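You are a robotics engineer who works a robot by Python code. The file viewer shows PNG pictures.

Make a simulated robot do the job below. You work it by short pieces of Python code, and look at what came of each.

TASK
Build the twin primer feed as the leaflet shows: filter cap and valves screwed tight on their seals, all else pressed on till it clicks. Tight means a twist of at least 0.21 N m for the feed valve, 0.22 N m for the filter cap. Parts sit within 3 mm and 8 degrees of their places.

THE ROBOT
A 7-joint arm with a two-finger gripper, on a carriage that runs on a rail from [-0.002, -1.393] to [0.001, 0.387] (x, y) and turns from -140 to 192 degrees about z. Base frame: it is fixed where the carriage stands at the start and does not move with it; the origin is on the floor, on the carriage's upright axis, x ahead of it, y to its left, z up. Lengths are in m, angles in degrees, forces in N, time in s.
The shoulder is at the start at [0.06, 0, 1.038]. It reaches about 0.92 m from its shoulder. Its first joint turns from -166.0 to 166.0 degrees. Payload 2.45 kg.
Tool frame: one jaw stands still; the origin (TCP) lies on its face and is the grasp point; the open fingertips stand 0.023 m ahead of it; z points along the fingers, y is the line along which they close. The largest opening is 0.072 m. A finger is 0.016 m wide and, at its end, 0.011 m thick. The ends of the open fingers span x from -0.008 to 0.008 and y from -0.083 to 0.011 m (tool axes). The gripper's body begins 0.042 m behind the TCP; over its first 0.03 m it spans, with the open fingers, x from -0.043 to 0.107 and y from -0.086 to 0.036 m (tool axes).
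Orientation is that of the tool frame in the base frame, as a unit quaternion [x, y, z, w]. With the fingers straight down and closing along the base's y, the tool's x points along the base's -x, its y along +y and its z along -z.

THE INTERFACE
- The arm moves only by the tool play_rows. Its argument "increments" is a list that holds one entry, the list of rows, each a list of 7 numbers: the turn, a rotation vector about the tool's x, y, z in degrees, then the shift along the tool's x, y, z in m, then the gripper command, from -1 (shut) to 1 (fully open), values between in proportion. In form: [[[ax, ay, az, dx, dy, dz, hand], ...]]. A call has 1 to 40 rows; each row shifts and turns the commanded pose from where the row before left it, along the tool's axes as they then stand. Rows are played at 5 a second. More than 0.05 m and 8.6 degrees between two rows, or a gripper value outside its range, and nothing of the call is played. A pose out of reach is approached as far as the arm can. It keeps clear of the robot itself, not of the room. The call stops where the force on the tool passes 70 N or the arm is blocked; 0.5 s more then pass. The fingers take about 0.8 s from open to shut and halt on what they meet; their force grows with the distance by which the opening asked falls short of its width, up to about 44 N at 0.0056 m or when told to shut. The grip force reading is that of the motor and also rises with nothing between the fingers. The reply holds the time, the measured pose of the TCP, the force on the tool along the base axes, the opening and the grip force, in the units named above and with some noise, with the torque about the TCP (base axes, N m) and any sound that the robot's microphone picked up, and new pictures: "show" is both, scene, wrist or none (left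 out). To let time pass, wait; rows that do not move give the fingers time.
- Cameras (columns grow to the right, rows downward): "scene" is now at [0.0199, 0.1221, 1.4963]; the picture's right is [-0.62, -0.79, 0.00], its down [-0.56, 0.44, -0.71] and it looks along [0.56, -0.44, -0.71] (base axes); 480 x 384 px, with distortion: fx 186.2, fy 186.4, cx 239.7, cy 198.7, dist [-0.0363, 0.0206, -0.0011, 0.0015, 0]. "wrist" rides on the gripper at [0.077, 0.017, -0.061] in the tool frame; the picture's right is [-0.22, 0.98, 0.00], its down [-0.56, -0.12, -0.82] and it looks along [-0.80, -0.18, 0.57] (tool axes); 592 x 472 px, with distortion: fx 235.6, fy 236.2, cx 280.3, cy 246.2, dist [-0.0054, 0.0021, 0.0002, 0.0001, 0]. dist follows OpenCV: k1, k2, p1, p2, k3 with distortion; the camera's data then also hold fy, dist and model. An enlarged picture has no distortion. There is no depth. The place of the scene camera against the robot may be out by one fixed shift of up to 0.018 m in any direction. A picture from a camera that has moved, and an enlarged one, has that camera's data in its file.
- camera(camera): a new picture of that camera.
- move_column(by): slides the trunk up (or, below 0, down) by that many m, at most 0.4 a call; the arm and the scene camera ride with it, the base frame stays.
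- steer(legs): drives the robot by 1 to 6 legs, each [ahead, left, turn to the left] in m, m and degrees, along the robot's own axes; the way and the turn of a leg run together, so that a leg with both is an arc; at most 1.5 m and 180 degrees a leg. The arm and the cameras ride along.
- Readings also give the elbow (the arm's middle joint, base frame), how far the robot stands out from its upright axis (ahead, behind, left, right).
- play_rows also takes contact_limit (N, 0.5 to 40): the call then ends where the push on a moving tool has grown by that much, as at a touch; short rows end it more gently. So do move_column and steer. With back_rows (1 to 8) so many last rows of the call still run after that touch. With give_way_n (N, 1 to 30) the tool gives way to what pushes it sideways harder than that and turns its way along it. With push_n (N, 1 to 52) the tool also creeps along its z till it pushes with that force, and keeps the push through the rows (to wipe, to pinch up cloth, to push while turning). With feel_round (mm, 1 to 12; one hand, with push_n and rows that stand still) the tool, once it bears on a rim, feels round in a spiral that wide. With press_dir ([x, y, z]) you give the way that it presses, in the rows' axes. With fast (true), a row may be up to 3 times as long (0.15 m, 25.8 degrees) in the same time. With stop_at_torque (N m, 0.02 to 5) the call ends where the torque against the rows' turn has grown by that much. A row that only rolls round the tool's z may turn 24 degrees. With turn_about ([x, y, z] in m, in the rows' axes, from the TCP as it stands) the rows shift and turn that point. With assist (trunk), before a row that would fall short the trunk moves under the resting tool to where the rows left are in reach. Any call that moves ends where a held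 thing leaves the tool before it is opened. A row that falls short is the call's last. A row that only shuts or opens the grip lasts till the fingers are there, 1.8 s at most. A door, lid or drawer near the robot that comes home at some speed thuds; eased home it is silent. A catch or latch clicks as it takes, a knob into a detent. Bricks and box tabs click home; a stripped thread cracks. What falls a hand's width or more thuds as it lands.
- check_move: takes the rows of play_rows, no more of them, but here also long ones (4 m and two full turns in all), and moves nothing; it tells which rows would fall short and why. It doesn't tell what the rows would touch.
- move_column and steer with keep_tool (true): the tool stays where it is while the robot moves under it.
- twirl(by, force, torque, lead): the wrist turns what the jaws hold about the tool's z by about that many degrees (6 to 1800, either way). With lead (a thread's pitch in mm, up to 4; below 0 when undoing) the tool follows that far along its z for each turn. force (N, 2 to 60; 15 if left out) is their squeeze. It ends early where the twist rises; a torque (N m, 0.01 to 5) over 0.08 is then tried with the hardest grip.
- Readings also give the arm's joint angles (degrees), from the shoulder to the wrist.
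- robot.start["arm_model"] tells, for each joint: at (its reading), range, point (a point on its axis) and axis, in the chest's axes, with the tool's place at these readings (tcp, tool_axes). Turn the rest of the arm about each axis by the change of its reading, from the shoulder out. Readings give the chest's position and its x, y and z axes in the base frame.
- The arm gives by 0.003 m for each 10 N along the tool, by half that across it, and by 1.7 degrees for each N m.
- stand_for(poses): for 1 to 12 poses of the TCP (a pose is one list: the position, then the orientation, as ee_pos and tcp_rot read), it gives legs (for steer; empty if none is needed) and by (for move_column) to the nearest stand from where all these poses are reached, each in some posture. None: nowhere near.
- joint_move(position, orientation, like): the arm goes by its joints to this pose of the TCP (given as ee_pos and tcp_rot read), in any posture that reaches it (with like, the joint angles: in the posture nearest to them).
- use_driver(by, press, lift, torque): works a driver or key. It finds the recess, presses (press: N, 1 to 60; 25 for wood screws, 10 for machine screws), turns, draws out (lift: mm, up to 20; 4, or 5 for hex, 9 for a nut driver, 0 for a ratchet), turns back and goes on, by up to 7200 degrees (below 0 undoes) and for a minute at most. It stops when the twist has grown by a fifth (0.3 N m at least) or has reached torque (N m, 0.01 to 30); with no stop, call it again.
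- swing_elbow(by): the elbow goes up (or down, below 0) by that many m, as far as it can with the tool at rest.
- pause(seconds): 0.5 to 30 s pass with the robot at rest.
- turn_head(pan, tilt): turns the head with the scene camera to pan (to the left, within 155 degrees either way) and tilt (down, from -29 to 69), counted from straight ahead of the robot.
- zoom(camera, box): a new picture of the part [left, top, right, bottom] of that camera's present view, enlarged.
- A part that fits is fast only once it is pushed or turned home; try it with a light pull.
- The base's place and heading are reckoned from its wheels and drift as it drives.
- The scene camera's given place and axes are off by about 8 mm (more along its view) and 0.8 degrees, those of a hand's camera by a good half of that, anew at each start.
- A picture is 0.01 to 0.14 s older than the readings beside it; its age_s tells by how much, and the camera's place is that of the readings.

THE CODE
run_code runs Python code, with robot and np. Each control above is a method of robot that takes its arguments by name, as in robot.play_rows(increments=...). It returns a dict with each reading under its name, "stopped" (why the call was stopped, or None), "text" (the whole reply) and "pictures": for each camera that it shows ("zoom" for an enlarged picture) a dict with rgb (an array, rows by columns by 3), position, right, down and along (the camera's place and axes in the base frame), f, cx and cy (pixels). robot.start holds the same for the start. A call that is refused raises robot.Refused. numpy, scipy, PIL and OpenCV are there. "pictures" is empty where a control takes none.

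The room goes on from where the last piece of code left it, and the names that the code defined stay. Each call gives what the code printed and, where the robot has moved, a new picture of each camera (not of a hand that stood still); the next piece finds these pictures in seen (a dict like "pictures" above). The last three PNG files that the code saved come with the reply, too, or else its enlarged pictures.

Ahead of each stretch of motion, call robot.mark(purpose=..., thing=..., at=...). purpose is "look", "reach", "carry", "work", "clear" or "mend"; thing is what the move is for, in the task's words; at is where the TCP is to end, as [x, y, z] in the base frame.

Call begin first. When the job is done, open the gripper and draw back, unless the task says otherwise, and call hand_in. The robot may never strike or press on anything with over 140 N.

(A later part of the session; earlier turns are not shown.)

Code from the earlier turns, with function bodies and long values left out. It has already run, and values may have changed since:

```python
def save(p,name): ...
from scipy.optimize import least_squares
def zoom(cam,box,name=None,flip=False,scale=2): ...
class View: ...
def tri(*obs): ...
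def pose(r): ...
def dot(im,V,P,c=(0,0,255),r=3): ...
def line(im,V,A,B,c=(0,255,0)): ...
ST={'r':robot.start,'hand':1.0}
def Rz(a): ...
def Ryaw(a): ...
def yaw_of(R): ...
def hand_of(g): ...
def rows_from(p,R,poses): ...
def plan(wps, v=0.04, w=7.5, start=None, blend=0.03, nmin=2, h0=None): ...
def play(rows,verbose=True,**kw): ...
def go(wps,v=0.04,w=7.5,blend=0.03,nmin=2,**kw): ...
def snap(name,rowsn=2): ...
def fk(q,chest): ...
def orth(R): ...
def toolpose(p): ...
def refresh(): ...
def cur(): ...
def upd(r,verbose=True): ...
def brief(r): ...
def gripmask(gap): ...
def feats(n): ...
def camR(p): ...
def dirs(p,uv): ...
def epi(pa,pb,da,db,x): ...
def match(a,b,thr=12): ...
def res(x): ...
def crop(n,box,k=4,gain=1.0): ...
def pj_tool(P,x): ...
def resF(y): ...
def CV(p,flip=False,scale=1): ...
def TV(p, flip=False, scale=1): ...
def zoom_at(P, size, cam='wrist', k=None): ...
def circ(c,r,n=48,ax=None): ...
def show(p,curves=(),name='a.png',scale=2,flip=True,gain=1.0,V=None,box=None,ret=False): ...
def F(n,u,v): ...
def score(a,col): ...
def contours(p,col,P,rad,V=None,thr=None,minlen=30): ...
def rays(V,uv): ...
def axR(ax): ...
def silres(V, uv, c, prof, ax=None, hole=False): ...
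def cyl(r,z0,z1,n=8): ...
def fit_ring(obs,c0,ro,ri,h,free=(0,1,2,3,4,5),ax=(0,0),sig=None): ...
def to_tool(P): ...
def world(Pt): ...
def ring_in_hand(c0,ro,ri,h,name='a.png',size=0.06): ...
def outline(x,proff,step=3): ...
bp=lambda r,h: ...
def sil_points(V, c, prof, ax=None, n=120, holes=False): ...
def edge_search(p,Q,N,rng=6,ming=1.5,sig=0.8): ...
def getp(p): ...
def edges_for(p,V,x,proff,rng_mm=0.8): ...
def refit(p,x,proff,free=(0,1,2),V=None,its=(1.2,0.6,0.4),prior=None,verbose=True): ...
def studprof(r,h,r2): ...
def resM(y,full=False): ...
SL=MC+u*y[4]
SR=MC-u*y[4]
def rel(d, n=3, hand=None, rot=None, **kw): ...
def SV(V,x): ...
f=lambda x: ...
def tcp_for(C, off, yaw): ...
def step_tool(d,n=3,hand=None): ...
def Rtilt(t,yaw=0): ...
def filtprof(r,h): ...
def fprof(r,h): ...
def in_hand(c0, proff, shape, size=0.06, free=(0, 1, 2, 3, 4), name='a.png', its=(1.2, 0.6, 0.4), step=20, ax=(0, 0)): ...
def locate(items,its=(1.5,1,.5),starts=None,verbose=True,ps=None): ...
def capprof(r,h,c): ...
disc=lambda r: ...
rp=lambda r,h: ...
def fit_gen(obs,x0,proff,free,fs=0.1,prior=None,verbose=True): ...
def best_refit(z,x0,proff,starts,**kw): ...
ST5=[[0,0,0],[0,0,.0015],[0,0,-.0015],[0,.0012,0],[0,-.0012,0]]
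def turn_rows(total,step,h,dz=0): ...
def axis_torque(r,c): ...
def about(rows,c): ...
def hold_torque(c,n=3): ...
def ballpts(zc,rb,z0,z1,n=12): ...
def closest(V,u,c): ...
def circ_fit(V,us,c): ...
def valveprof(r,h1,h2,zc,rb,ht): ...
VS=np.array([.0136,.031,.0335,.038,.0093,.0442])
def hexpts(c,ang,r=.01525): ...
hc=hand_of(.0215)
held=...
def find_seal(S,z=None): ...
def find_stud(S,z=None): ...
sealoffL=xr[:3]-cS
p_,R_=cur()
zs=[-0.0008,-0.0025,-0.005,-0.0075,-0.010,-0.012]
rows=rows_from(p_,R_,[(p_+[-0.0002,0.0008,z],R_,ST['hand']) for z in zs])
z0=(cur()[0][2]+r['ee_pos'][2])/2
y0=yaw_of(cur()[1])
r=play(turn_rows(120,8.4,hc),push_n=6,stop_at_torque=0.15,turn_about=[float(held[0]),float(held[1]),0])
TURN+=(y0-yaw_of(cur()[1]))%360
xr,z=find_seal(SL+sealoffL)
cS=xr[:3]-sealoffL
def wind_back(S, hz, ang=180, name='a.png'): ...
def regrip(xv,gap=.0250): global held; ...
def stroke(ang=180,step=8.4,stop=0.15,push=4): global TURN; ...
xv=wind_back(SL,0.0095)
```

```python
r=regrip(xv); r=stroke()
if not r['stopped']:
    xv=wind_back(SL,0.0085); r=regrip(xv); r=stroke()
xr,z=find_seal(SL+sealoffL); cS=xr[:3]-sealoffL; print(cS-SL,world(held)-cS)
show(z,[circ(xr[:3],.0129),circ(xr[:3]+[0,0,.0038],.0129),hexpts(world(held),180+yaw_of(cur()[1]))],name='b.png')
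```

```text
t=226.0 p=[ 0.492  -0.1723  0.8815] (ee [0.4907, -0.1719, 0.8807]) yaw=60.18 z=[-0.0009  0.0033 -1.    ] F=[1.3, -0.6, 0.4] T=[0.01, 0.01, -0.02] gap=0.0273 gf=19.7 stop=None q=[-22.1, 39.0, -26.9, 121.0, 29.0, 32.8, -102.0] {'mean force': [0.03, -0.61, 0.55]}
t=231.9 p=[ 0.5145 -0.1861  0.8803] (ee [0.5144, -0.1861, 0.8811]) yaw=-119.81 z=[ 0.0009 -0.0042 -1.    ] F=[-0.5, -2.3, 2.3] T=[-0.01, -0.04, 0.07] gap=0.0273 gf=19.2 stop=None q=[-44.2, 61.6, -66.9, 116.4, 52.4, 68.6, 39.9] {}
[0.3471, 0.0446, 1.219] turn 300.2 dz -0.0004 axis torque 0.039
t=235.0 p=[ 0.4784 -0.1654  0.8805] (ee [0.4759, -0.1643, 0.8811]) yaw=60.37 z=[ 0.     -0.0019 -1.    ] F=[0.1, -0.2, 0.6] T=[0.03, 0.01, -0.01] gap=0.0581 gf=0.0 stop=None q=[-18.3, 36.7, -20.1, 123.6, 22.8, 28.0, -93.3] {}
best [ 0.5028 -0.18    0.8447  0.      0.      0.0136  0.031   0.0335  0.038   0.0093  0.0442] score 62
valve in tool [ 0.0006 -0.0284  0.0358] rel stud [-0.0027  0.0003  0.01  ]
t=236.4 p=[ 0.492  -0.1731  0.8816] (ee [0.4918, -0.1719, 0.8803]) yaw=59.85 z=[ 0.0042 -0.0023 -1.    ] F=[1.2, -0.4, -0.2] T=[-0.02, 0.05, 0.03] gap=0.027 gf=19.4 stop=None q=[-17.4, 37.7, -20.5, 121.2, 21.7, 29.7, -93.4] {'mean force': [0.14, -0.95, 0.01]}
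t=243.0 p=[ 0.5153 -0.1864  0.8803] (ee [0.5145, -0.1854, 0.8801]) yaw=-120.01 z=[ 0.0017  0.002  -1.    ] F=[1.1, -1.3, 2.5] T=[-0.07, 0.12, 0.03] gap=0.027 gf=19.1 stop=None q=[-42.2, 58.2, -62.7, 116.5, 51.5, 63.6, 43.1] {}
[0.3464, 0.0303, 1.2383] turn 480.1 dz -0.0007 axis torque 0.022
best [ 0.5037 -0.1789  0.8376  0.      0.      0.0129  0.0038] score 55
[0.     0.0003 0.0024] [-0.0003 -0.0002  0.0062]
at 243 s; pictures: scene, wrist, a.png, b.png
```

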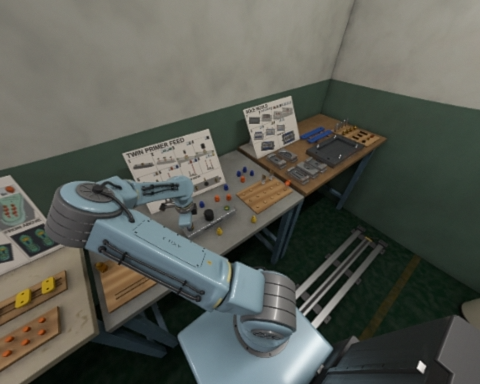

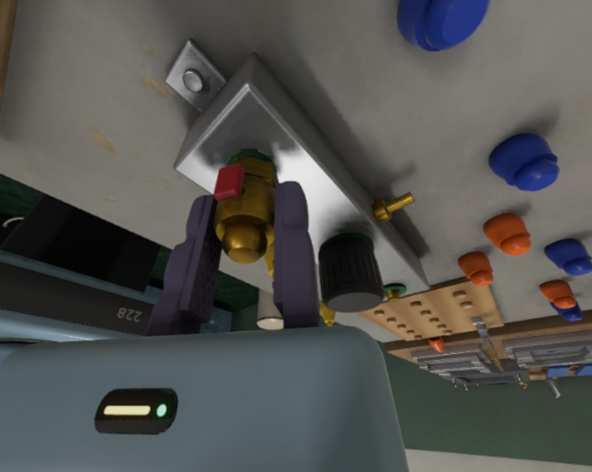

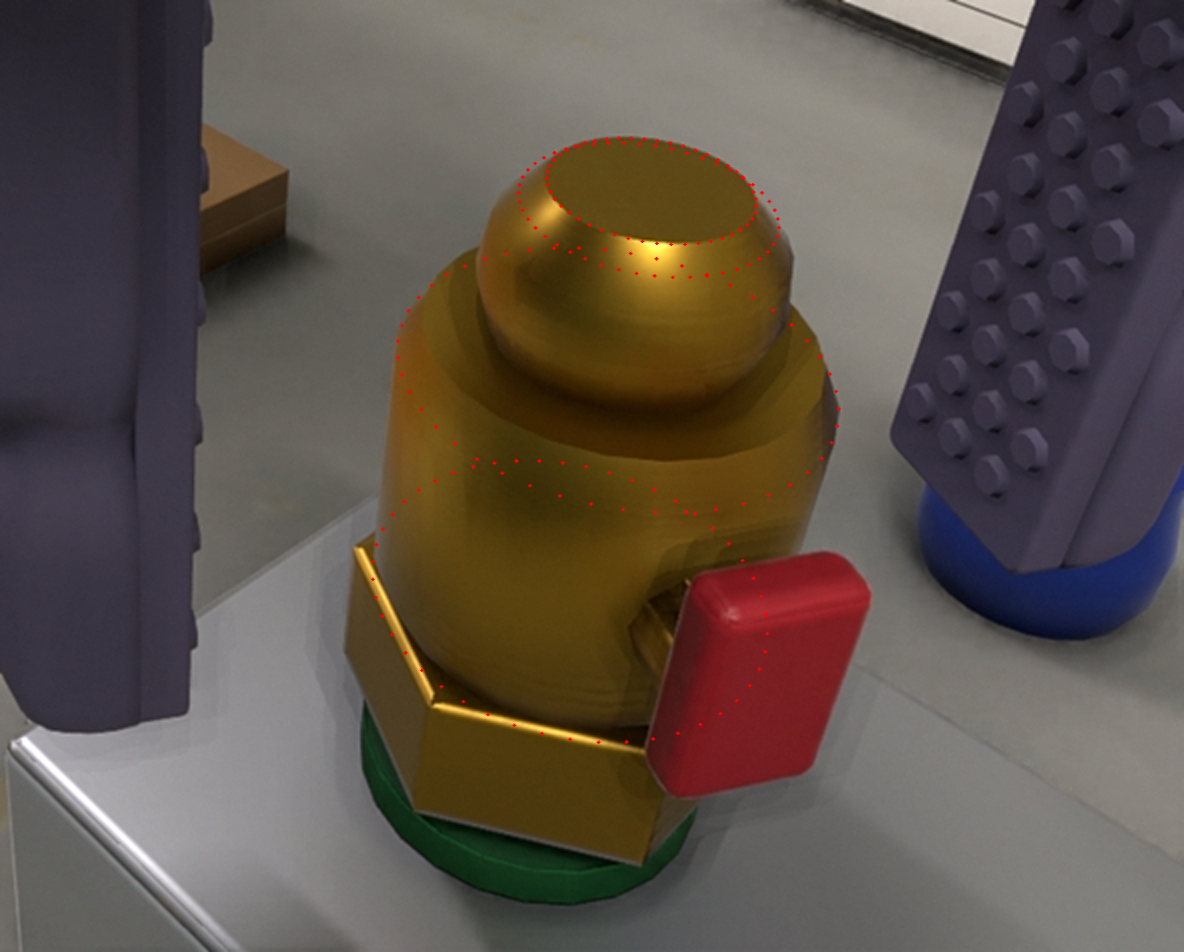

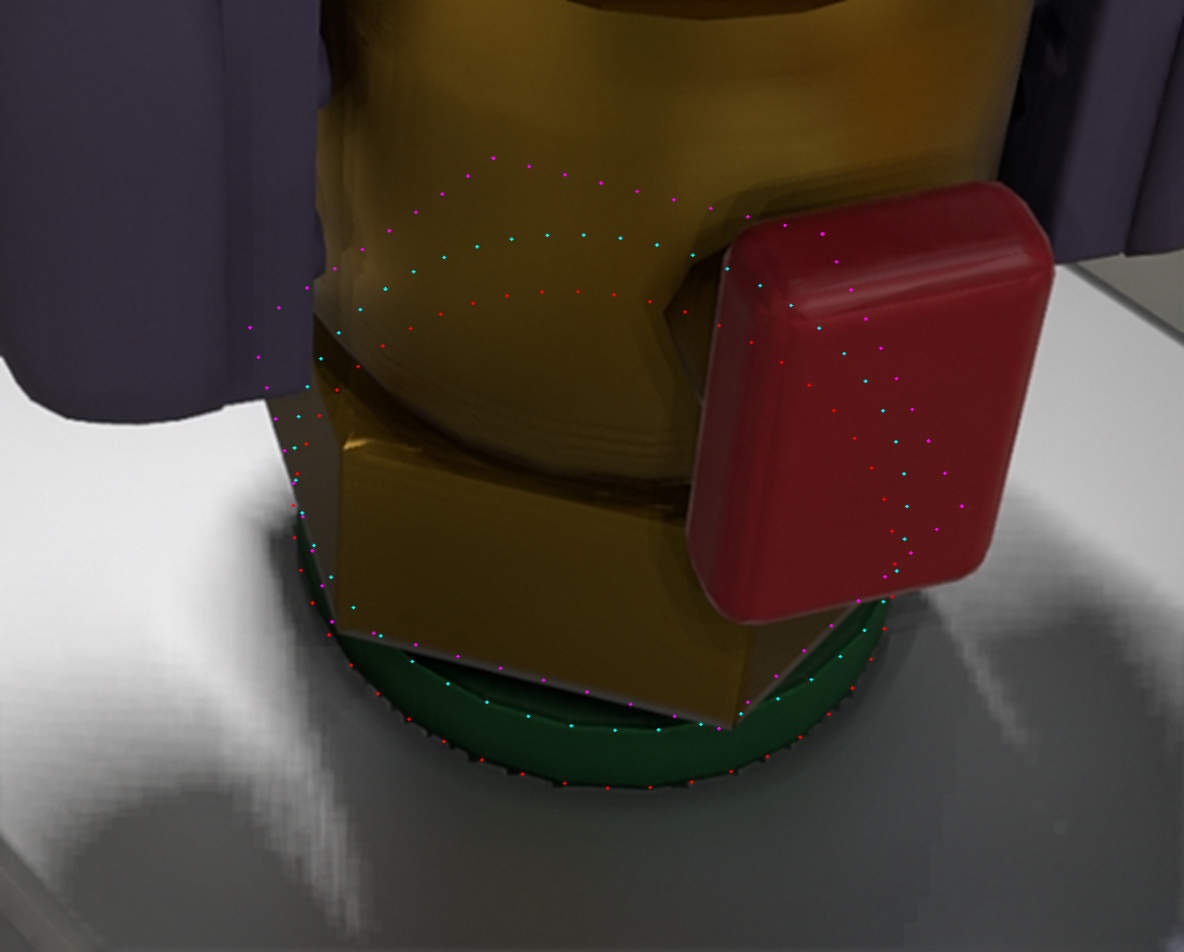

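```python
for i in range(4):
    hz=0.0101-TURN/360*0.0018
    xv=wind_back(SL,hz); r=regrip(xv); r=stroke()
    if r['stopped']: break
z=zoom_at(SL+[0,0,.008],0.05); show(z,[],name='b.png',gain=1.5)
```

```text
t=246.0 p=[ 0.4769 -0.1657  0.8799] (ee [0.4773, -0.1643, 0.8801]) yaw=60.29 z=[-0.0014 -0.0012 -1.    ] F=[0.4, 0.1, 0.2] T=[-0.01, 0.0, 0.01] gap=0.058 gf=0.2 stop=None q=[-14.1, 36.0, -14.8, 123.8, 15.9, 26.4, -85.9] {}
best [ 0.5024 -0.1795  0.8434  0.      0.      0.0136  0.031   0.0335  0.038   0.0093  0.0442] score 66
valve in tool [-0.0008 -0.029   0.0364] rel stud [-0.001   0.001   0.0084]
t=247.4 p=[ 0.4909 -0.1718  0.8784] (ee [0.4918, -0.1732, 0.879]) yaw=60.26 z=[ 0.0069  0.0038 -1.    ] F=[2.8, -1.9, -0.1] T=[0.0, 0.0, 0.01] gap=0.0273 gf=16.7 stop=None q=[-12.5, 36.9, -14.3, 121.4, 15.4, 27.4, -86.9] {'mean force': [2.48, -0.89, 0.16]}
t=253.2 p=[ 0.5154 -0.1863  0.8785] (ee [0.5149, -0.185, 0.8779]) yaw=-119.74 z=[ 0.0043  0.0013 -1.    ] F=[4.6, -2.0, 2.6] T=[0.01, 0.03, 0.02] gap=0.0273 gf=15.9 stop=None q=[-40.3, 55.3, -58.6, 116.6, 50.2, 58.7, 46.4] {}
[0.3433, 0.0137, 1.2553] turn 660.1 dz -0.0005 axis torque 0.028
t=256.2 p=[ 0.4763 -0.1626  0.8781] (ee [0.4769, -0.1629, 0.8783]) yaw=60.26 z=[ 0.0028  0.0066 -1.    ] F=[0.3, -0.1, 0.1] T=[0.0, 0.0, -0.02] gap=0.058 gf=0.1 stop=None q=[-10.1, 35.6, -9.5, 123.9, 10.0, 24.8, -79.5] {}
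best [ 0.5016 -0.1792  0.8428  0.      0.      0.0136  0.031   0.0335  0.038   0.0093  0.0442] score 65
valve in tool [ 0.0021 -0.0302  0.0353] rel stud [-0.0018  0.0001  0.0077]
t=257.6 p=[ 0.4905 -0.1738  0.8797] (ee [0.4898, -0.174, 0.8808]) yaw=60.41 z=[ 0.003  -0.0037 -1.    ] F=[-0.3, -0.1, 0.0] T=[0.14, 0.18, 0.02] gap=0.0271 gf=19.7 stop=None q=[-9.5, 36.4, -10.4, 121.4, 8.3, 26.9, -80.1] {'mean force': [-1.56, 1.03, 0.03]}
t=262.7 p=[ 0.5153 -0.1848  0.8779] (ee [0.5155, -0.1842, 0.8786]) yaw=-119.78 z=[ 0.0003  0.0015 -1.    ] F=[0.6, 7.5, 2.3] T=[0.1, -0.17, -0.04] gap=0.0271 gf=19.6 stop=None q=[-38.5, 53.1, -55.3, 116.3, 48.2, 55.7, 49.6] {}
[0.3419, 0.0027, 1.2643] turn 840.3 dz -0.002 axis torque 0.053
t=265.8 p=[ 0.4766 -0.1665  0.8786] (ee [0.4773, -0.1659, 0.8789]) yaw=60.43 z=[-0.0007 -0.0049 -1.    ] F=[0.5, 0.3, 0.0] T=[-0.03, -0.01, -0.03] gap=0.0572 gf=0.1 stop=None q=[-7.8, 35.5, -6.7, 123.8, 3.7, 24.5, -73.5] {}
best [ 0.5021 -0.1797  0.841   0.      0.      0.0136  0.031   0.0335  0.038   0.0093  0.0442] score 66
valve in tool [-0.0013 -0.0287  0.0376] rel stud [-0.0011  0.0002  0.0061]
t=267.2 p=[ 0.4923 -0.1729  0.878 ] (ee [0.4905, -0.1738, 0.8786]) yaw=60.41 z=[ 0.0008 -0.0002 -1.    ] F=[1.0, -0.8, 0.2] T=[0.07, 0.0, 0.02] gap=0.0272 gf=19.7 stop=None q=[-6.3, 36.6, -6.3, 121.3, 3.1, 26.0, -74.7] {'mean force': [0.49, 0.23, -0.29]}
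t=272.2 p=[ 0.5144 -0.1856  0.8769] (ee [0.5139, -0.1852, 0.8768]) yaw=-119.78 z=[-0.001   0.0048 -1.    ] F=[3.8, 3.1, 2.5] T=[-0.06, 0.07, -0.03] gap=0.0272 gf=19.2 stop=None q=[-36.3, 51.3, -51.6, 116.4, 47.0, 52.2, 52.2] {}
[0.3458, -0.0104, 1.2766] turn 1020.4 dz -0.0015 axis torque 0.034
t=275.2 p=[ 0.4774 -0.165   0.8777] (ee [0.4772, -0.1654, 0.877]) yaw=60.46 z=[ 0.0011 -0.0011 -1.    ] F=[0.7, 0.3, 0.6] T=[-0.02, -0.01, 0.02] gap=0.0584 gf=0.1 stop=None q=[-5.2, 35.7, -3.4, 123.9, -0.7, 23.8, -69.1] {}
best [ 0.5027 -0.179   0.8417  0.      0.      0.0136  0.031   0.0335  0.038   0.0093  0.0442] score 62
valve in tool [-0.0004 -0.0288  0.036 ] rel stud [-0.0012  0.0003  0.0061]
t=276.6 p=[ 0.4908 -0.1744  0.8783] (ee [0.491, -0.1723, 0.8774]) yaw=60.22 z=[-0.0021  0.0027 -1.    ] F=[0.5, -0.3, -0.2] T=[0.01, 0.06, -0.04] gap=0.0272 gf=19.7 stop=None q=[-3.7, 36.5, -3.1, 121.1, -1.5, 26.3, -70.5] {'mean force': [0.16, -0.2, -0.15]}
t=279.0 p=[ 0.5025 -0.1662  0.8764] (ee [0.5023, -0.1651, 0.8767]) yaw=-2.63 z=[ 0.001   0.0054 -1.    ] F=[-0.4, 1.8, -0.5] T=[-0.2, -0.1, -0.11] gap=0.0272 gf=19.3 stop=stopped in row 10: the torque grew by the amount asked; the commanded pose is now the measured one q=[-16.0, 38.7, -18.0, 119.0, 19.1, 30.2, -27.8] {'stopped in row 10': 'the torque grew by the amount asked; the commanded pose is now the measured one'}
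[0.3339, -0.1172, 1.3362] turn 1083.3 dz -0.0013 axis torque -0.104
at 279 s; pictures: scene, wrist, a.png, b.png
```

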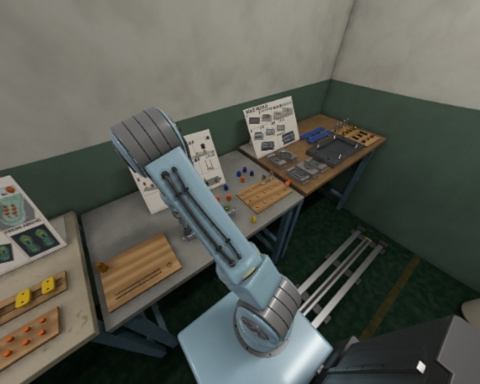

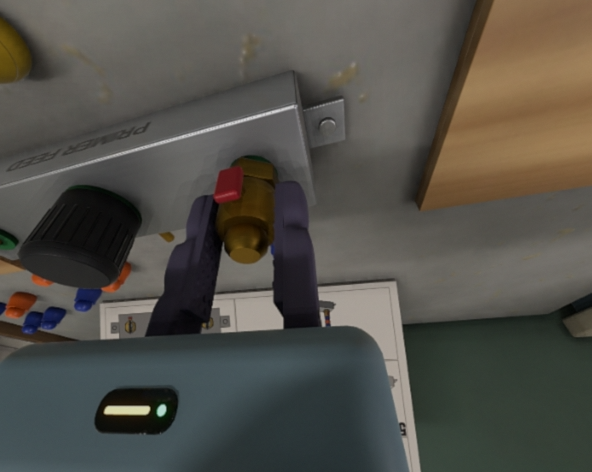

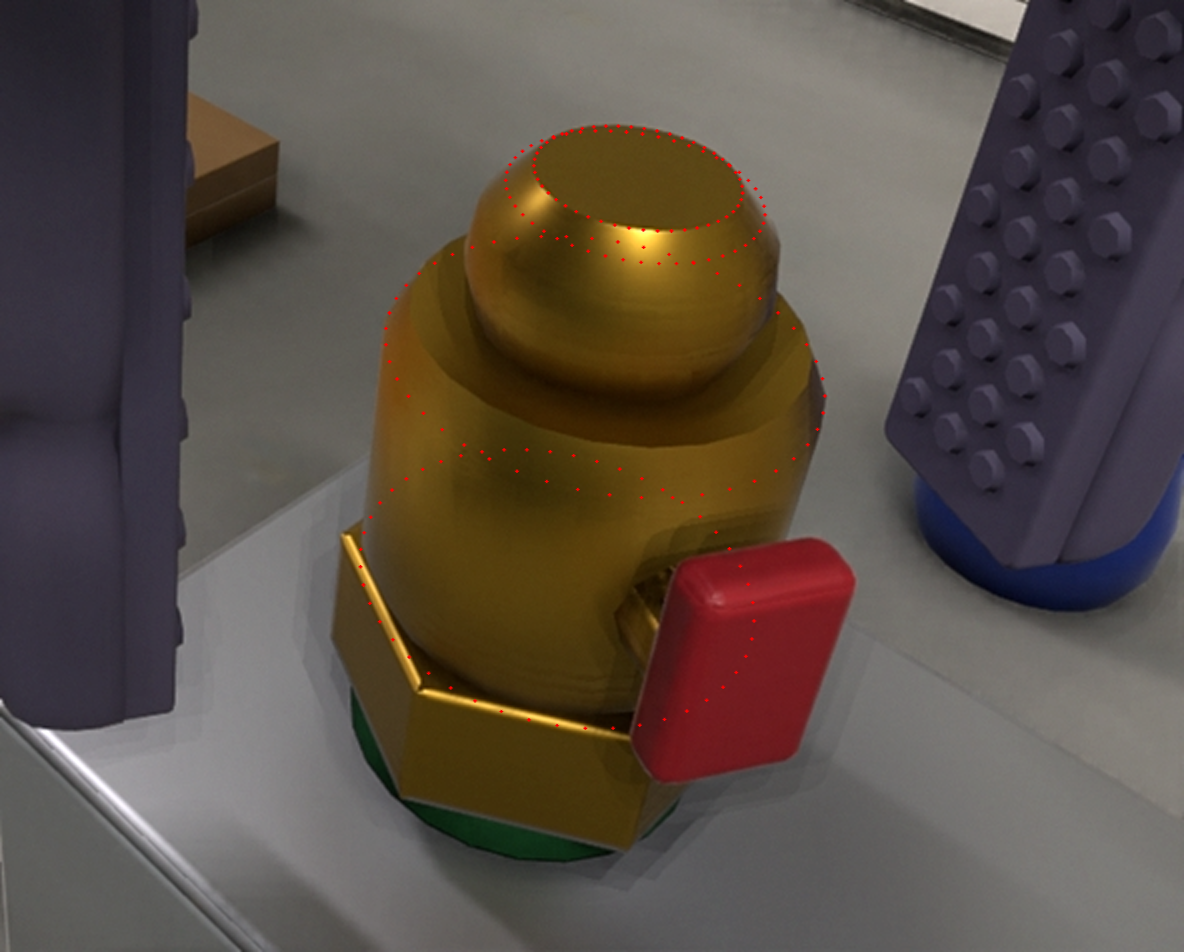

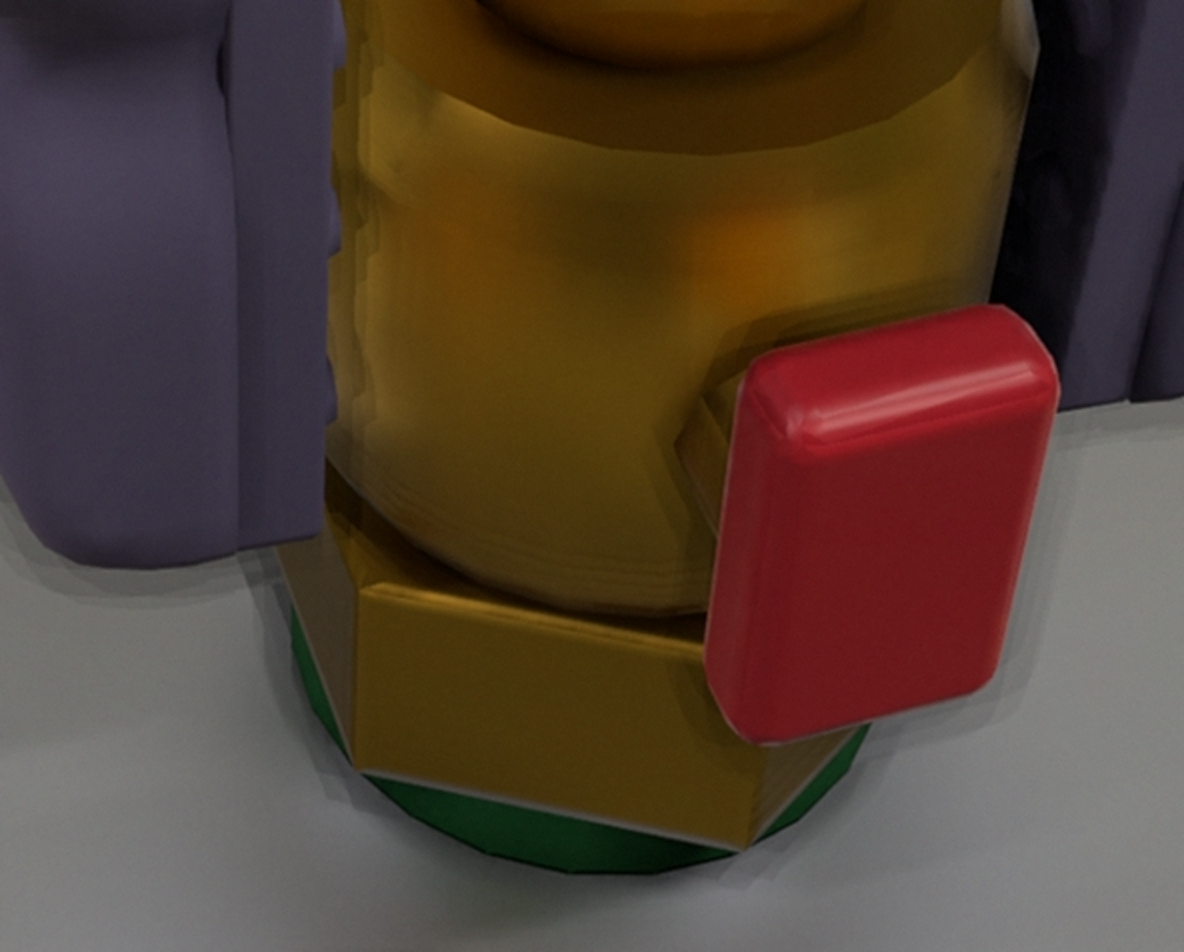

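```python
hc=hand_of(.021)
r=play([[0,0,0,0,0,0,hc]]*2); print('axis torque',axis_torque(r,held))
def tighten(target=0.27,step=1.2,n=8):
    for i in range(n):
        r=play([[0,0,step,0,0,0,hc]],turn_about=[0,-0.0135,0]); tq=axis_torque(r,held); print('axis torque',round(tq,3))
        if tq>target or r['stopped']: break
tighten()
```

```text
t=279.8 p=[ 0.5025 -0.1664  0.8764] (ee [0.5023, -0.1653, 0.8767]) yaw=-2.59 z=[ 0.0013  0.0049 -1.    ] F=[0.4, 0.9, 0.2] T=[-0.4, -0.23, -0.05] gap=0.0268 gf=41.8 stop=None q=[-16.1, 38.7, -18.1, 119.0, 19.0, 30.2, -27.8] {'mean force': [-0.31, -0.24, 0.28]}
axis torque -0.05488770988125833
t=280.2 p=[ 0.5026 -0.1653  0.8775] (ee [0.5025, -0.1653, 0.8767]) yaw=-3.09 z=[ 0.0021  0.0034 -1.    ] F=[-1.7, 1.2, -0.7] T=[0.11, 0.05, 0.06] gap=0.0268 gf=42.2 stop=None q=[-16.2, 38.8, -18.2, 118.9, 19.2, 30.2, -27.3] {}
axis torque 0.084
t=280.7 p=[ 0.5032 -0.1658  0.8769] (ee [0.5028, -0.1653, 0.8767]) yaw=-4.65 z=[ 0.0025  0.0021 -1.    ] F=[-2.0, 0.5, 0.1] T=[0.19, 0.01, 0.13] gap=0.0268 gf=42.2 stop=None q=[-16.4, 38.8, -18.6, 118.9, 19.6, 30.4, -26.3] {}
axis torque 0.158
t=281.1 p=[ 0.5036 -0.1654  0.877 ] (ee [0.502, -0.1658, 0.877]) yaw=-5.77 z=[ 0.0042  0.0039 -1.    ] F=[-2.9, 1.8, 0.9] T=[-0.12, 0.03, 0.15] gap=0.0268 gf=42.3 stop=None q=[-16.7, 38.9, -18.9, 118.8, 20.0, 30.5, -25.6] {}
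axis torque 0.191
t=281.5 p=[ 0.5032 -0.1658  0.8768] (ee [0.5021, -0.1658, 0.877]) yaw=-6.59 z=[ 0.0022  0.0029 -1.    ] F=[0.2, 0.8, -0.3] T=[0.03, -0.15, 0.2] gap=0.0268 gf=42.0 stop=None q=[-16.8, 38.9, -19.1, 118.8, 20.2, 30.6, -25.0] {}
axis torque 0.198
t=282.0 p=[ 0.505  -0.165   0.8784] (ee [0.5025, -0.1658, 0.877]) yaw=-7.92 z=[ 0.0026  0.0043 -1.    ] F=[-1.8, 0.9, -0.2] T=[0.01, 0.0, 0.23] gap=0.0268 gf=41.9 stop=None q=[-17.1, 39.1, -19.5, 118.7, 20.6, 30.7, -24.0] {}
axis torque 0.256
t=282.4 p=[ 0.5051 -0.1654  0.8776] (ee [0.5034, -0.1659, 0.8772]) yaw=-9.04 z=[ 0.0041  0.0035 -1.    ] F=[-1.4, -2.1, 0.1] T=[0.14, -0.09, 0.29] gap=0.0268 gf=42.3 stop=None q=[-17.4, 39.1, -19.8, 118.7, 21.0, 30.9, -23.2] {}
axis torque 0.305
at 282 s; pictures: scene, wrist
```

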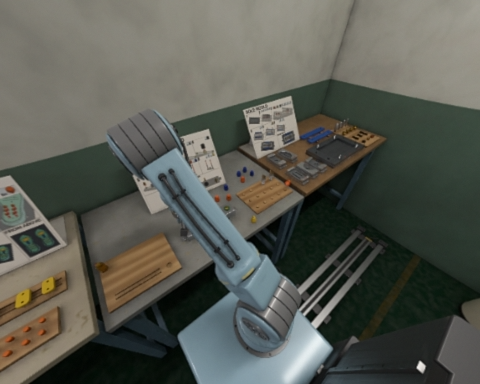

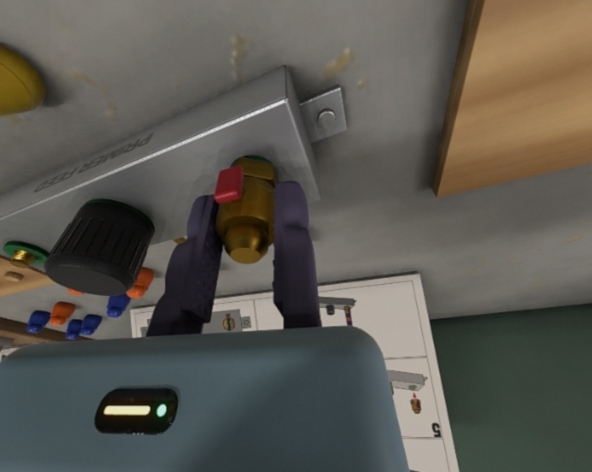

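```python
def line_edges(p,V,A,B,n=40,rng=5):
    P=np.linspace(A,B,n); q=V.proj(P); t=q[-1]-q[0]; t/=np.linalg.norm(t); N=np.tile([t[1],-t[0]],(n,1))
    return edge_search(p,q,N,rng=rng)
def hex_angle(z,c,ang,faces=(-1,0),hz=(0,),rng=6):
    V=CV(z); x=np.r_[c[:2],ang]
    for it in range(3):
        E=[]
        for k in faces:
            for h_ in hz:
                a=np.radians([x[2]+60*k,x[2]+60*k+60]); P=np.c_[np.cos(a)*.01525+x[0],np.sin(a)*.01525+x[1],[c[2]+h_]*2]
                e=line_edges(z,V,P[0]+(P[1]-P[0])*.08,P[0]+(P[1]-P[0])*.92,rng=rng if it==0 else 3)
                E.append((k,np.array([V.atz(*u,c[2]+h_) for u in e])))
        def f(x):
            return np.concatenate([((W[:,:2]-x[:2])@[np.cos(np.radians(x[2]+60*k+30)),np.sin(np.radians(x[2]+60*k+30))]-.01525*np.cos(np.pi/6))*1000 for k,W in E])
        s=least_squares(f,x,loss='cauchy',f_scale=.05,x_scale=[.001,.001,1]); x=s.x
    print('hex',x,np.median(abs(s.fun)).round(3)); return x
z=zoom_at(SL+[0,0,.008],0.05)
xh_=hex_angle(z,world(held),180-7,faces=(-2,-1,0))
show(z,[hexpts(np.r_[xh_[:2],world(held)[2]],xh_[2])],gain=1.5)
p=snap('s14',2); V=CV(p)
e=line_edges(p,V,np.array([.4765,-.16,.8003]),np.array([.4765,-.30,.8003]),rng=8); W=np.array([V.atz(*u,.8003) for u in e]); k=np.polyfit(W[:,1],W[:,0],1); print('manifold edge yaw',-np.degrees(k[0]),np.std(W[:,0]-np.polyval(k,W[:,1])))
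```

```text
hex [  0.5036  -0.1785 174.97  ] 0.017
manifold edge yaw -0.3082938212929928 9.516037162287649e-05
at 282 s; pictures: a.png
```

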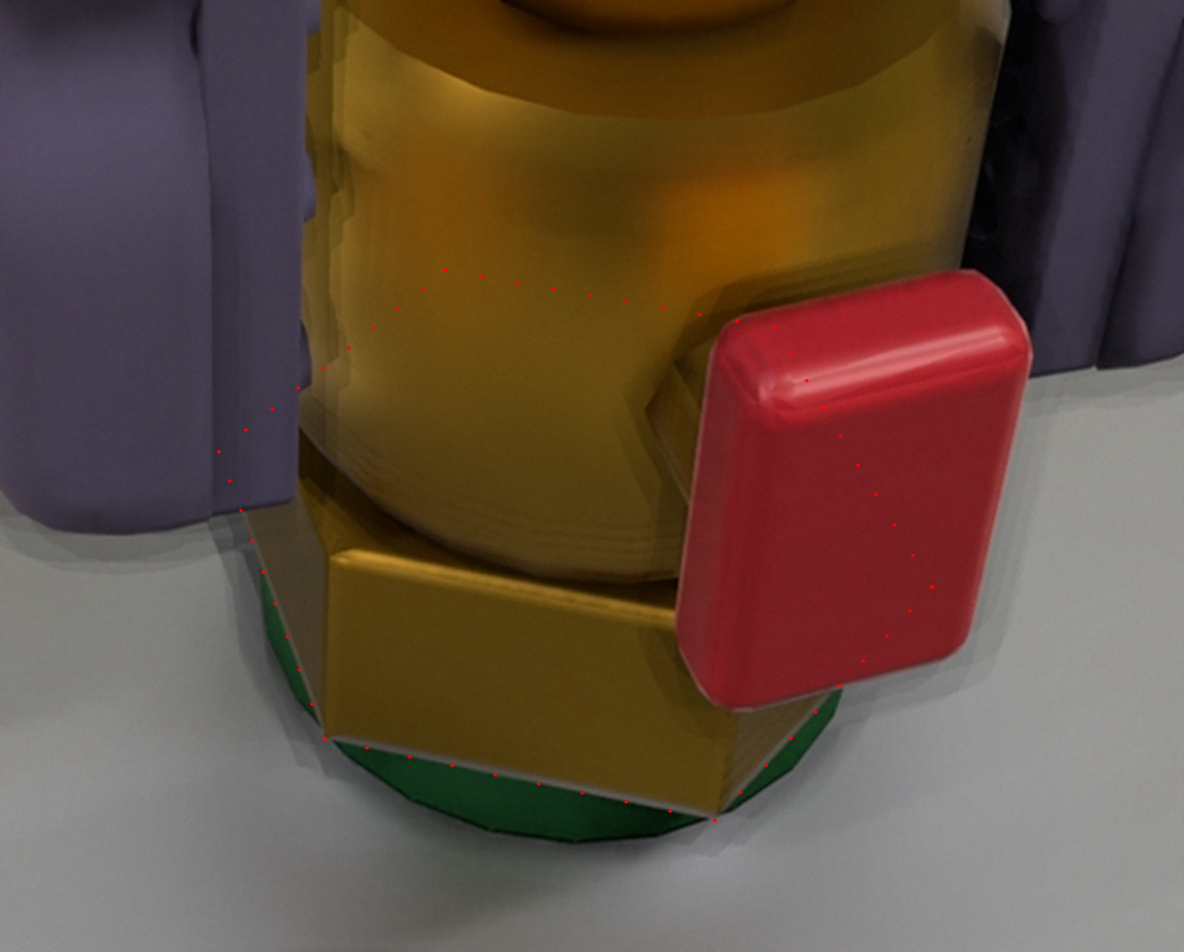

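```python
print('neighbour board far corner',tri(F('s6',452,58),F('s11',461,127)),'near corner',tri(F('s6',132,238),F('s11',360,163)))
zt=tri(F('s6',132,238),F('s11',360,163))[0][2]
V=CV('s6'); print('table edge',V.atz(1775-0,941-590,zt),V.atz(1775-600,941-100,zt))
V2c=np.array([.5571,.1681,.812])
T=tcp_for(V2c+[0,0,0.0442+0.010],[0,-0.018,0.023],0)
T2=tcp_for(SR+[0,0,0.035],held,145)
p_,R_=cur()
rows=plan([(p_+[0,0,0.05],None),(T+[0,-0.02,0.04],Ryaw(0)),(T,Ryaw(0)),(T-[0,0,.04],None),(T+[0,0,.05],None),((T+T2)/2+[0,0,.05],Ryaw(72)),(T2+[0,0,.03],Ryaw(145)),(T2,None),(T2-[0,0,.025],None)],w=25,v=.1)
print(len(rows),robot.check_move(increments=[rows])['text'])
```

```text
neighbour board far corner (array([0.6132, 0.2695, 0.8396]), array([0.0003, 0.0003])) near corner (array([0.5341, 0.2697, 0.8403]), array([0.0004, 0.0004]))
table edge [0.4812 0.2214 0.8403] [0.5953 0.218  0.8403]
15 every row is in reach
at 282 s; pictures: scene, wrist
```

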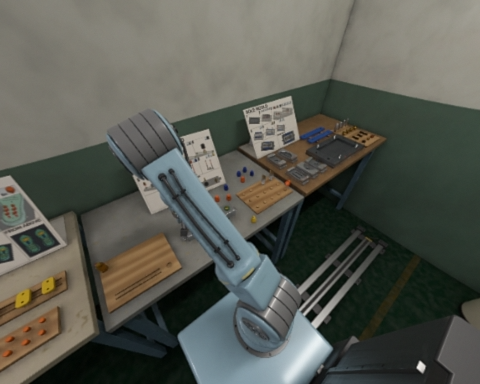

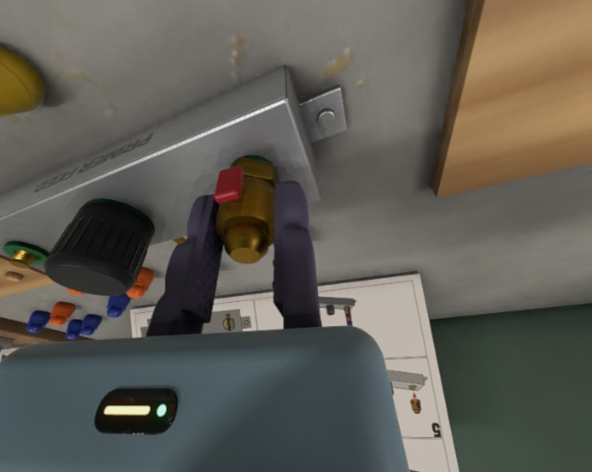

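```python
robot.mark(purpose='clear',thing='first feed valve',at=list(cur()[0]+[0,0,.05]))
r=play([[0,0,0,0,0.0015,0,hand_of(.032)],[0,0,0,0,0.0025,0,hand_of(.037)]])
T=tcp_for(V2c+[0,0,0.0442+0.010],[0,-0.018,0.023],2)
robot.mark(purpose='reach',thing='second feed valve',at=list(T-[0,0,.041]))
p_,R_=cur()
go([(p_+[0,0,0.055],None,hand_of(.037)),(T+[0,-0.02,0.035],Ryaw(2),hand_of(.04)),(T,Ryaw(2))],blend=0.025)
z=zoom_at(V2c+[0,0,.022],0.08)
xv=best_refit(z,np.r_[V2c,0,0,VS],valveprof,ST5+[[.002,0,0],[-.002,0,0]],its=(2,1,.5)); print(to_tool(xv[:3]))
xh_=hex_angle(z,xv[:3],34.6,faces=(1,2,3))
show(z,outline(xv,valveprof,9)+[hexpts(np.r_[xh_[:2],xv[2]],xh_[2])],gain=1.3)
```

```text
t=283.0 p=[ 0.5057 -0.1602  0.8769] (ee [0.506, -0.1605, 0.8778]) yaw=-9.69 z=[ 0.0025  0.003  -1.    ] F=[-0.1, 0.6, 0.4] T=[0.0, 0.01, 0.0] gap=0.0369 gf=0.2 stop=None q=[-18.0, 39.3, -20.1, 118.4, 21.1, 31.2, -22.4] {}
t=286.0 p=[0.5557 0.1839 0.8901] (ee [0.555, 0.1845, 0.8912]) yaw=2.11 z=[-0.0019  0.0018 -1.    ] F=[0.1, -1.0, -0.9] T=[-0.02, 0.03, -0.01] gap=0.0395 gf=0.0 stop=None q=[-48.5, 54.7, -21.6, 78.1, 6.5, 60.3, 2.7] {}
best [0.5571 0.1683 0.8123 0.     0.     0.0136 0.031  0.0335 0.038  0.0093 0.0442] score 52
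[-0.001  -0.0158  0.0778]
hex [ 0.5571  0.1682 34.2895] 0.032
at 286 s; pictures: scene, wrist, a.png
```

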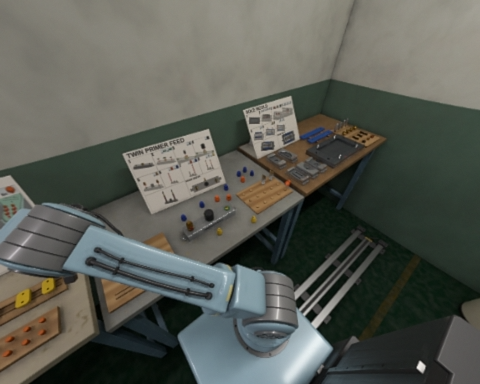

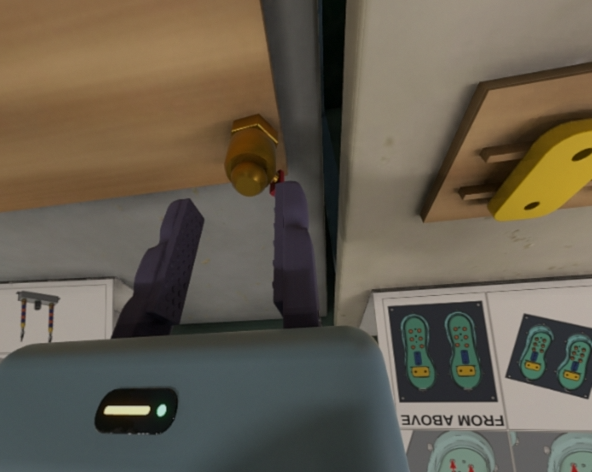

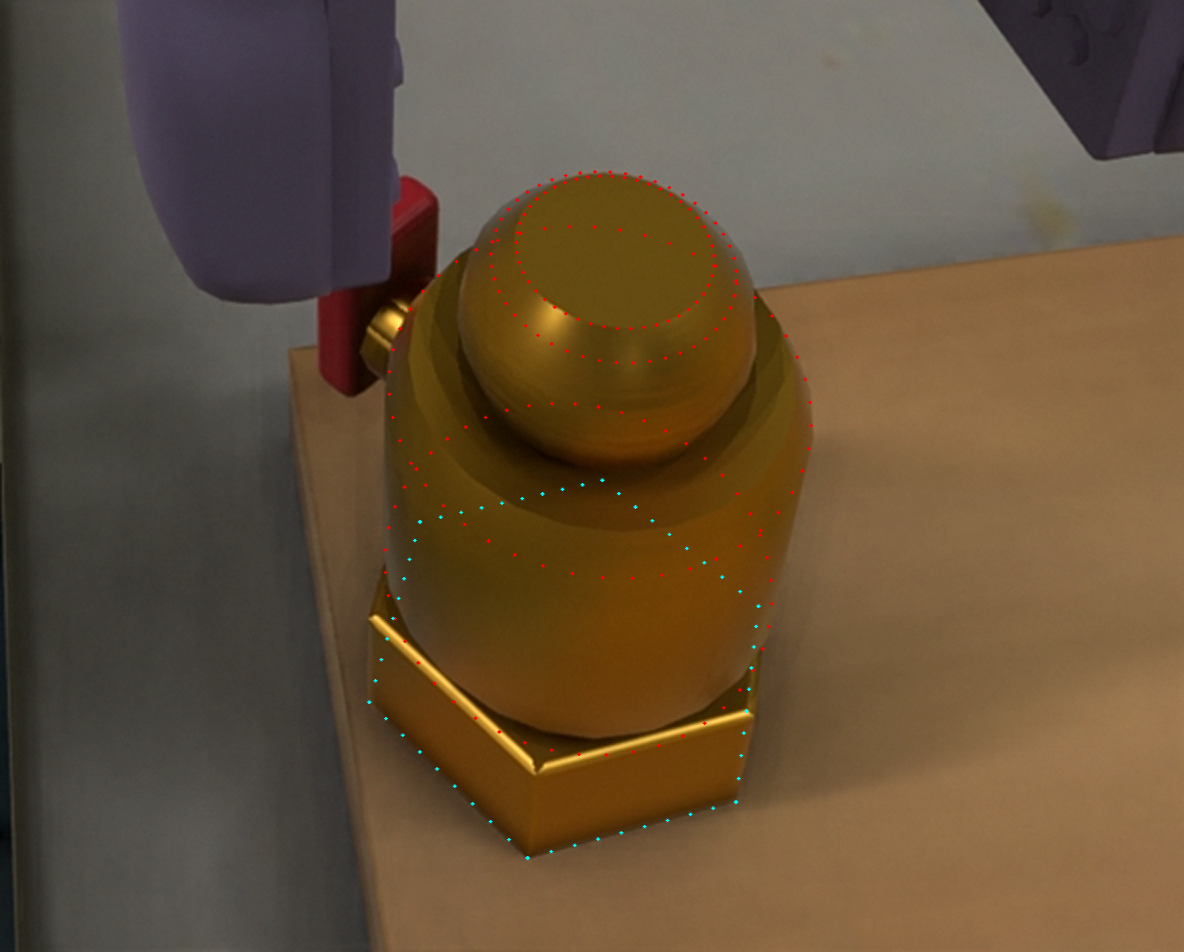

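```python
H2=xh_[2]
p_,R_=cur(); T=tcp_for(xv[:3],[0,-0.0172,0.0372],2)
r=play(rows_from(p_,R_,[(T+[0,0,dz]+(p_-T)*[k,k,0],Ryaw(2),hand_of(g)) for dz,k,g in((.034,.3,.039),(.020,0,.037),(.007,0,.036),(0,0,.036))]))
z=zoom_at(V2c+[0,0,.022],0.08)
xv=best_refit(z,xv,valveprof,ST5,its=(2,1,.5)); ct=to_tool(xv[:3]); print(ct)
xh_=hex_angle(z,xv[:3],34.6,faces=(1,2,3))
show(z,outline(xv,valveprof,9)+[hexpts(np.r_[xh_[:2],xv[2]],xh_[2])],gain=1.3)
```

```text
t=287.3 p=[0.5561 0.1851 0.8485] (ee [0.5549, 0.1859, 0.8505]) yaw=1.62 z=[-0.0012  0.0005 -1.    ] F=[0.5, 0.3, 0.0] T=[0.01, 0.01, 0.0] gap=0.0357 gf=0.0 stop=None q=[-48.7, 58.6, -21.8, 78.0, 10.3, 56.3, 2.7] {}
best [0.5571 0.1686 0.8116 0.     0.     0.0136 0.031  0.0335 0.038  0.0093 0.0442] score 55
[-0.0006 -0.0165  0.0368]
hex [ 0.5569  0.1687 35.1248] 0.045
at 287 s; pictures: scene, wrist, a.png
```

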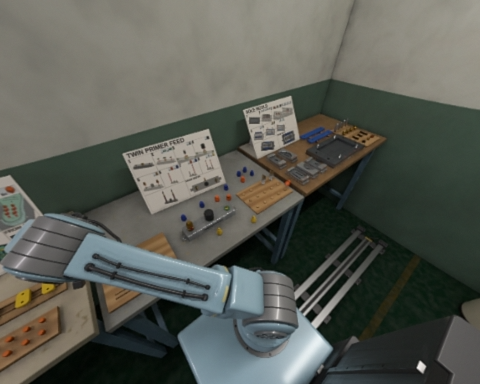

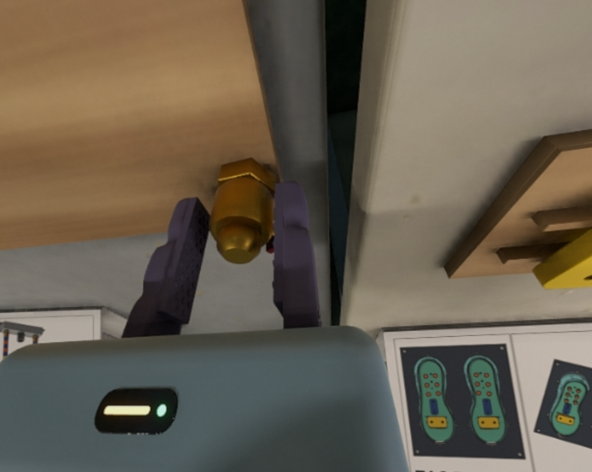

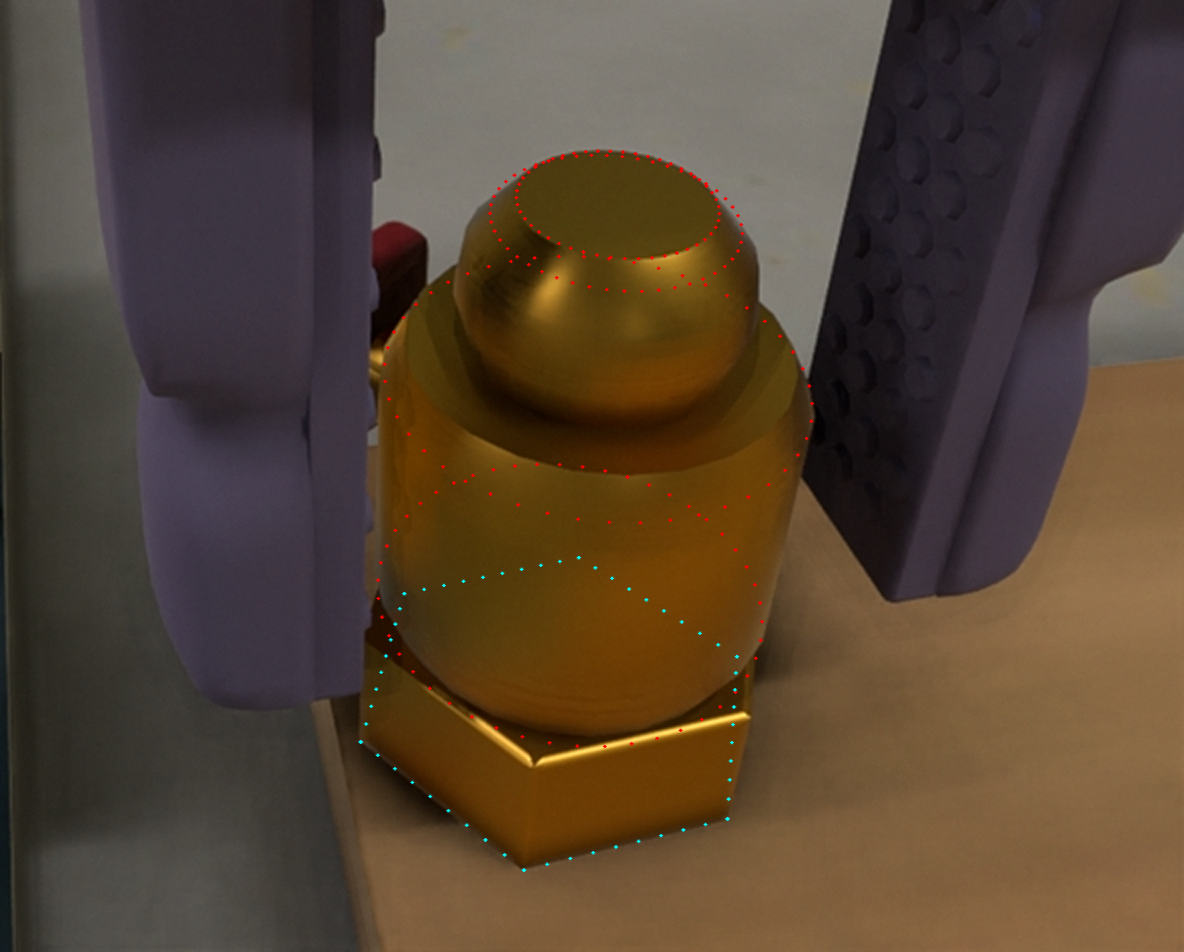

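```python
hc=hand_of(.0215)
r=play([[0,0,0,-0.0003,-0.0014,0,hand_of(.032)],[0,0,0,-0.0003,-0.0014,0,hand_of(.028)],[0,0,0,0,0,0,hc],[0,0,0,0,0,0,hc],[0,0,0,0,0,0,hc]])
held,xh=in_hand([0,-0.0135,0.0368],valveprof,VS,size=.08,free=(0,1,2),step=9); print(held)
z=zoom_at(world(held-[0,0,.01]),0.06); xh_=hex_angle(z,world(held),34.6,faces=(2,3)); HX=xh_[2]-yaw_of(cur()[1]); print('handle minus yaw',HX)
if r['grasp_force']>10 and abs(held[0])<.003:
    yw=184-HX
    T=tcp_for(SR+[0,0,0.013+0.024],held,yw)
    robot.mark(purpose='carry',thing='second feed valve onto the right stud',at=list(tcp_for(SR+[0,0,.01],held,yw)))
    p_,R_=cur()
    rows=plan([(p_+[0,-0.003,0.095],Ryaw(10)),((p_+T)/2*[1,1,0]+[0,0,.955],Ryaw(80)),(T+[0,0,0.035],Ryaw(yw)),(T,Ryaw(yw))],blend=0.03,w=8.2,v=0.044)
    print(len(rows),robot.check_move(increments=[rows])['text'])
    r=play(rows); print(r['elbow'])
    held,xh=in_hand(held,valveprof,VS,size=.08,free=(0,1,2),step=9); print(held)
    cS,xr,z=find_stud(SR); sealoffR=xr[:3]-cS
    show(z,[circ(cS+[0,0,.0129],.005),circ(xr[:3],.0129),circ(xr[:3]+[0,0,.0038],.0129),hexpts(world(held),184)],name='b.png')
    print(world(held)-cS)
```

```text
t=288.9 p=[0.556  0.183  0.8503] (ee [0.5568, 0.1829, 0.8501]) yaw=1.95 z=[-0.0025 -0.0002 -1.    ] F=[0.6, 0.2, 3.3] T=[-0.01, 0.0, 0.02] gap=0.0268 gf=41.4 stop=None q=[-48.4, 58.5, -21.7, 78.2, 10.2, 56.1, 2.3] {'mean force': [-0.39, 0.0, 2.85]}
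fit [ 0.0004 -0.0135 -0.0372  0.      0.      0.0136  0.031   0.0335  0.038   0.0093  0.0442] med res mm 0.071 inl 0.87 score 53
[-0.0004 -0.0135  0.0372]
hex [ 0.5567  0.1691 35.5989] 0.002
handle minus yaw 33.64437949840272
23 every row is in reach
t=294.0 p=[ 0.4967 -0.3848  0.9085] (ee [0.4965, -0.3828, 0.9076]) yaw=150.27 z=[ 0.0017 -0.0008 -1.    ] F=[0.4, -0.6, -0.5] T=[-0.01, -0.01, 0.04] gap=0.0268 gf=41.3 stop=None q=[43.8, 39.5, 26.5, 110.6, -39.4, 42.2, -160.4] {}
[0.277, -0.3681, 1.331]
fit [ 0.0002 -0.0134 -0.0371  0.      0.      0.0136  0.031   0.0335  0.038   0.0093  0.0442] med res mm 0.072 inl 0.84 score 56
[-0.0002 -0.0134  0.0371]
best [ 0.502  -0.3714  0.8355  0.      0.      0.0129  0.0038] score 85
best [ 0.5016 -0.3706  0.8484  0.      0.      0.005 ] score 60
stud shift [-0.0019 -0.0007  0.0003] seal rel stud [ 0.0004 -0.0007  0.    ]
[ 0.0017 -0.0024  0.0358]
at 294 s; pictures: scene, wrist, a.png, b.png
```

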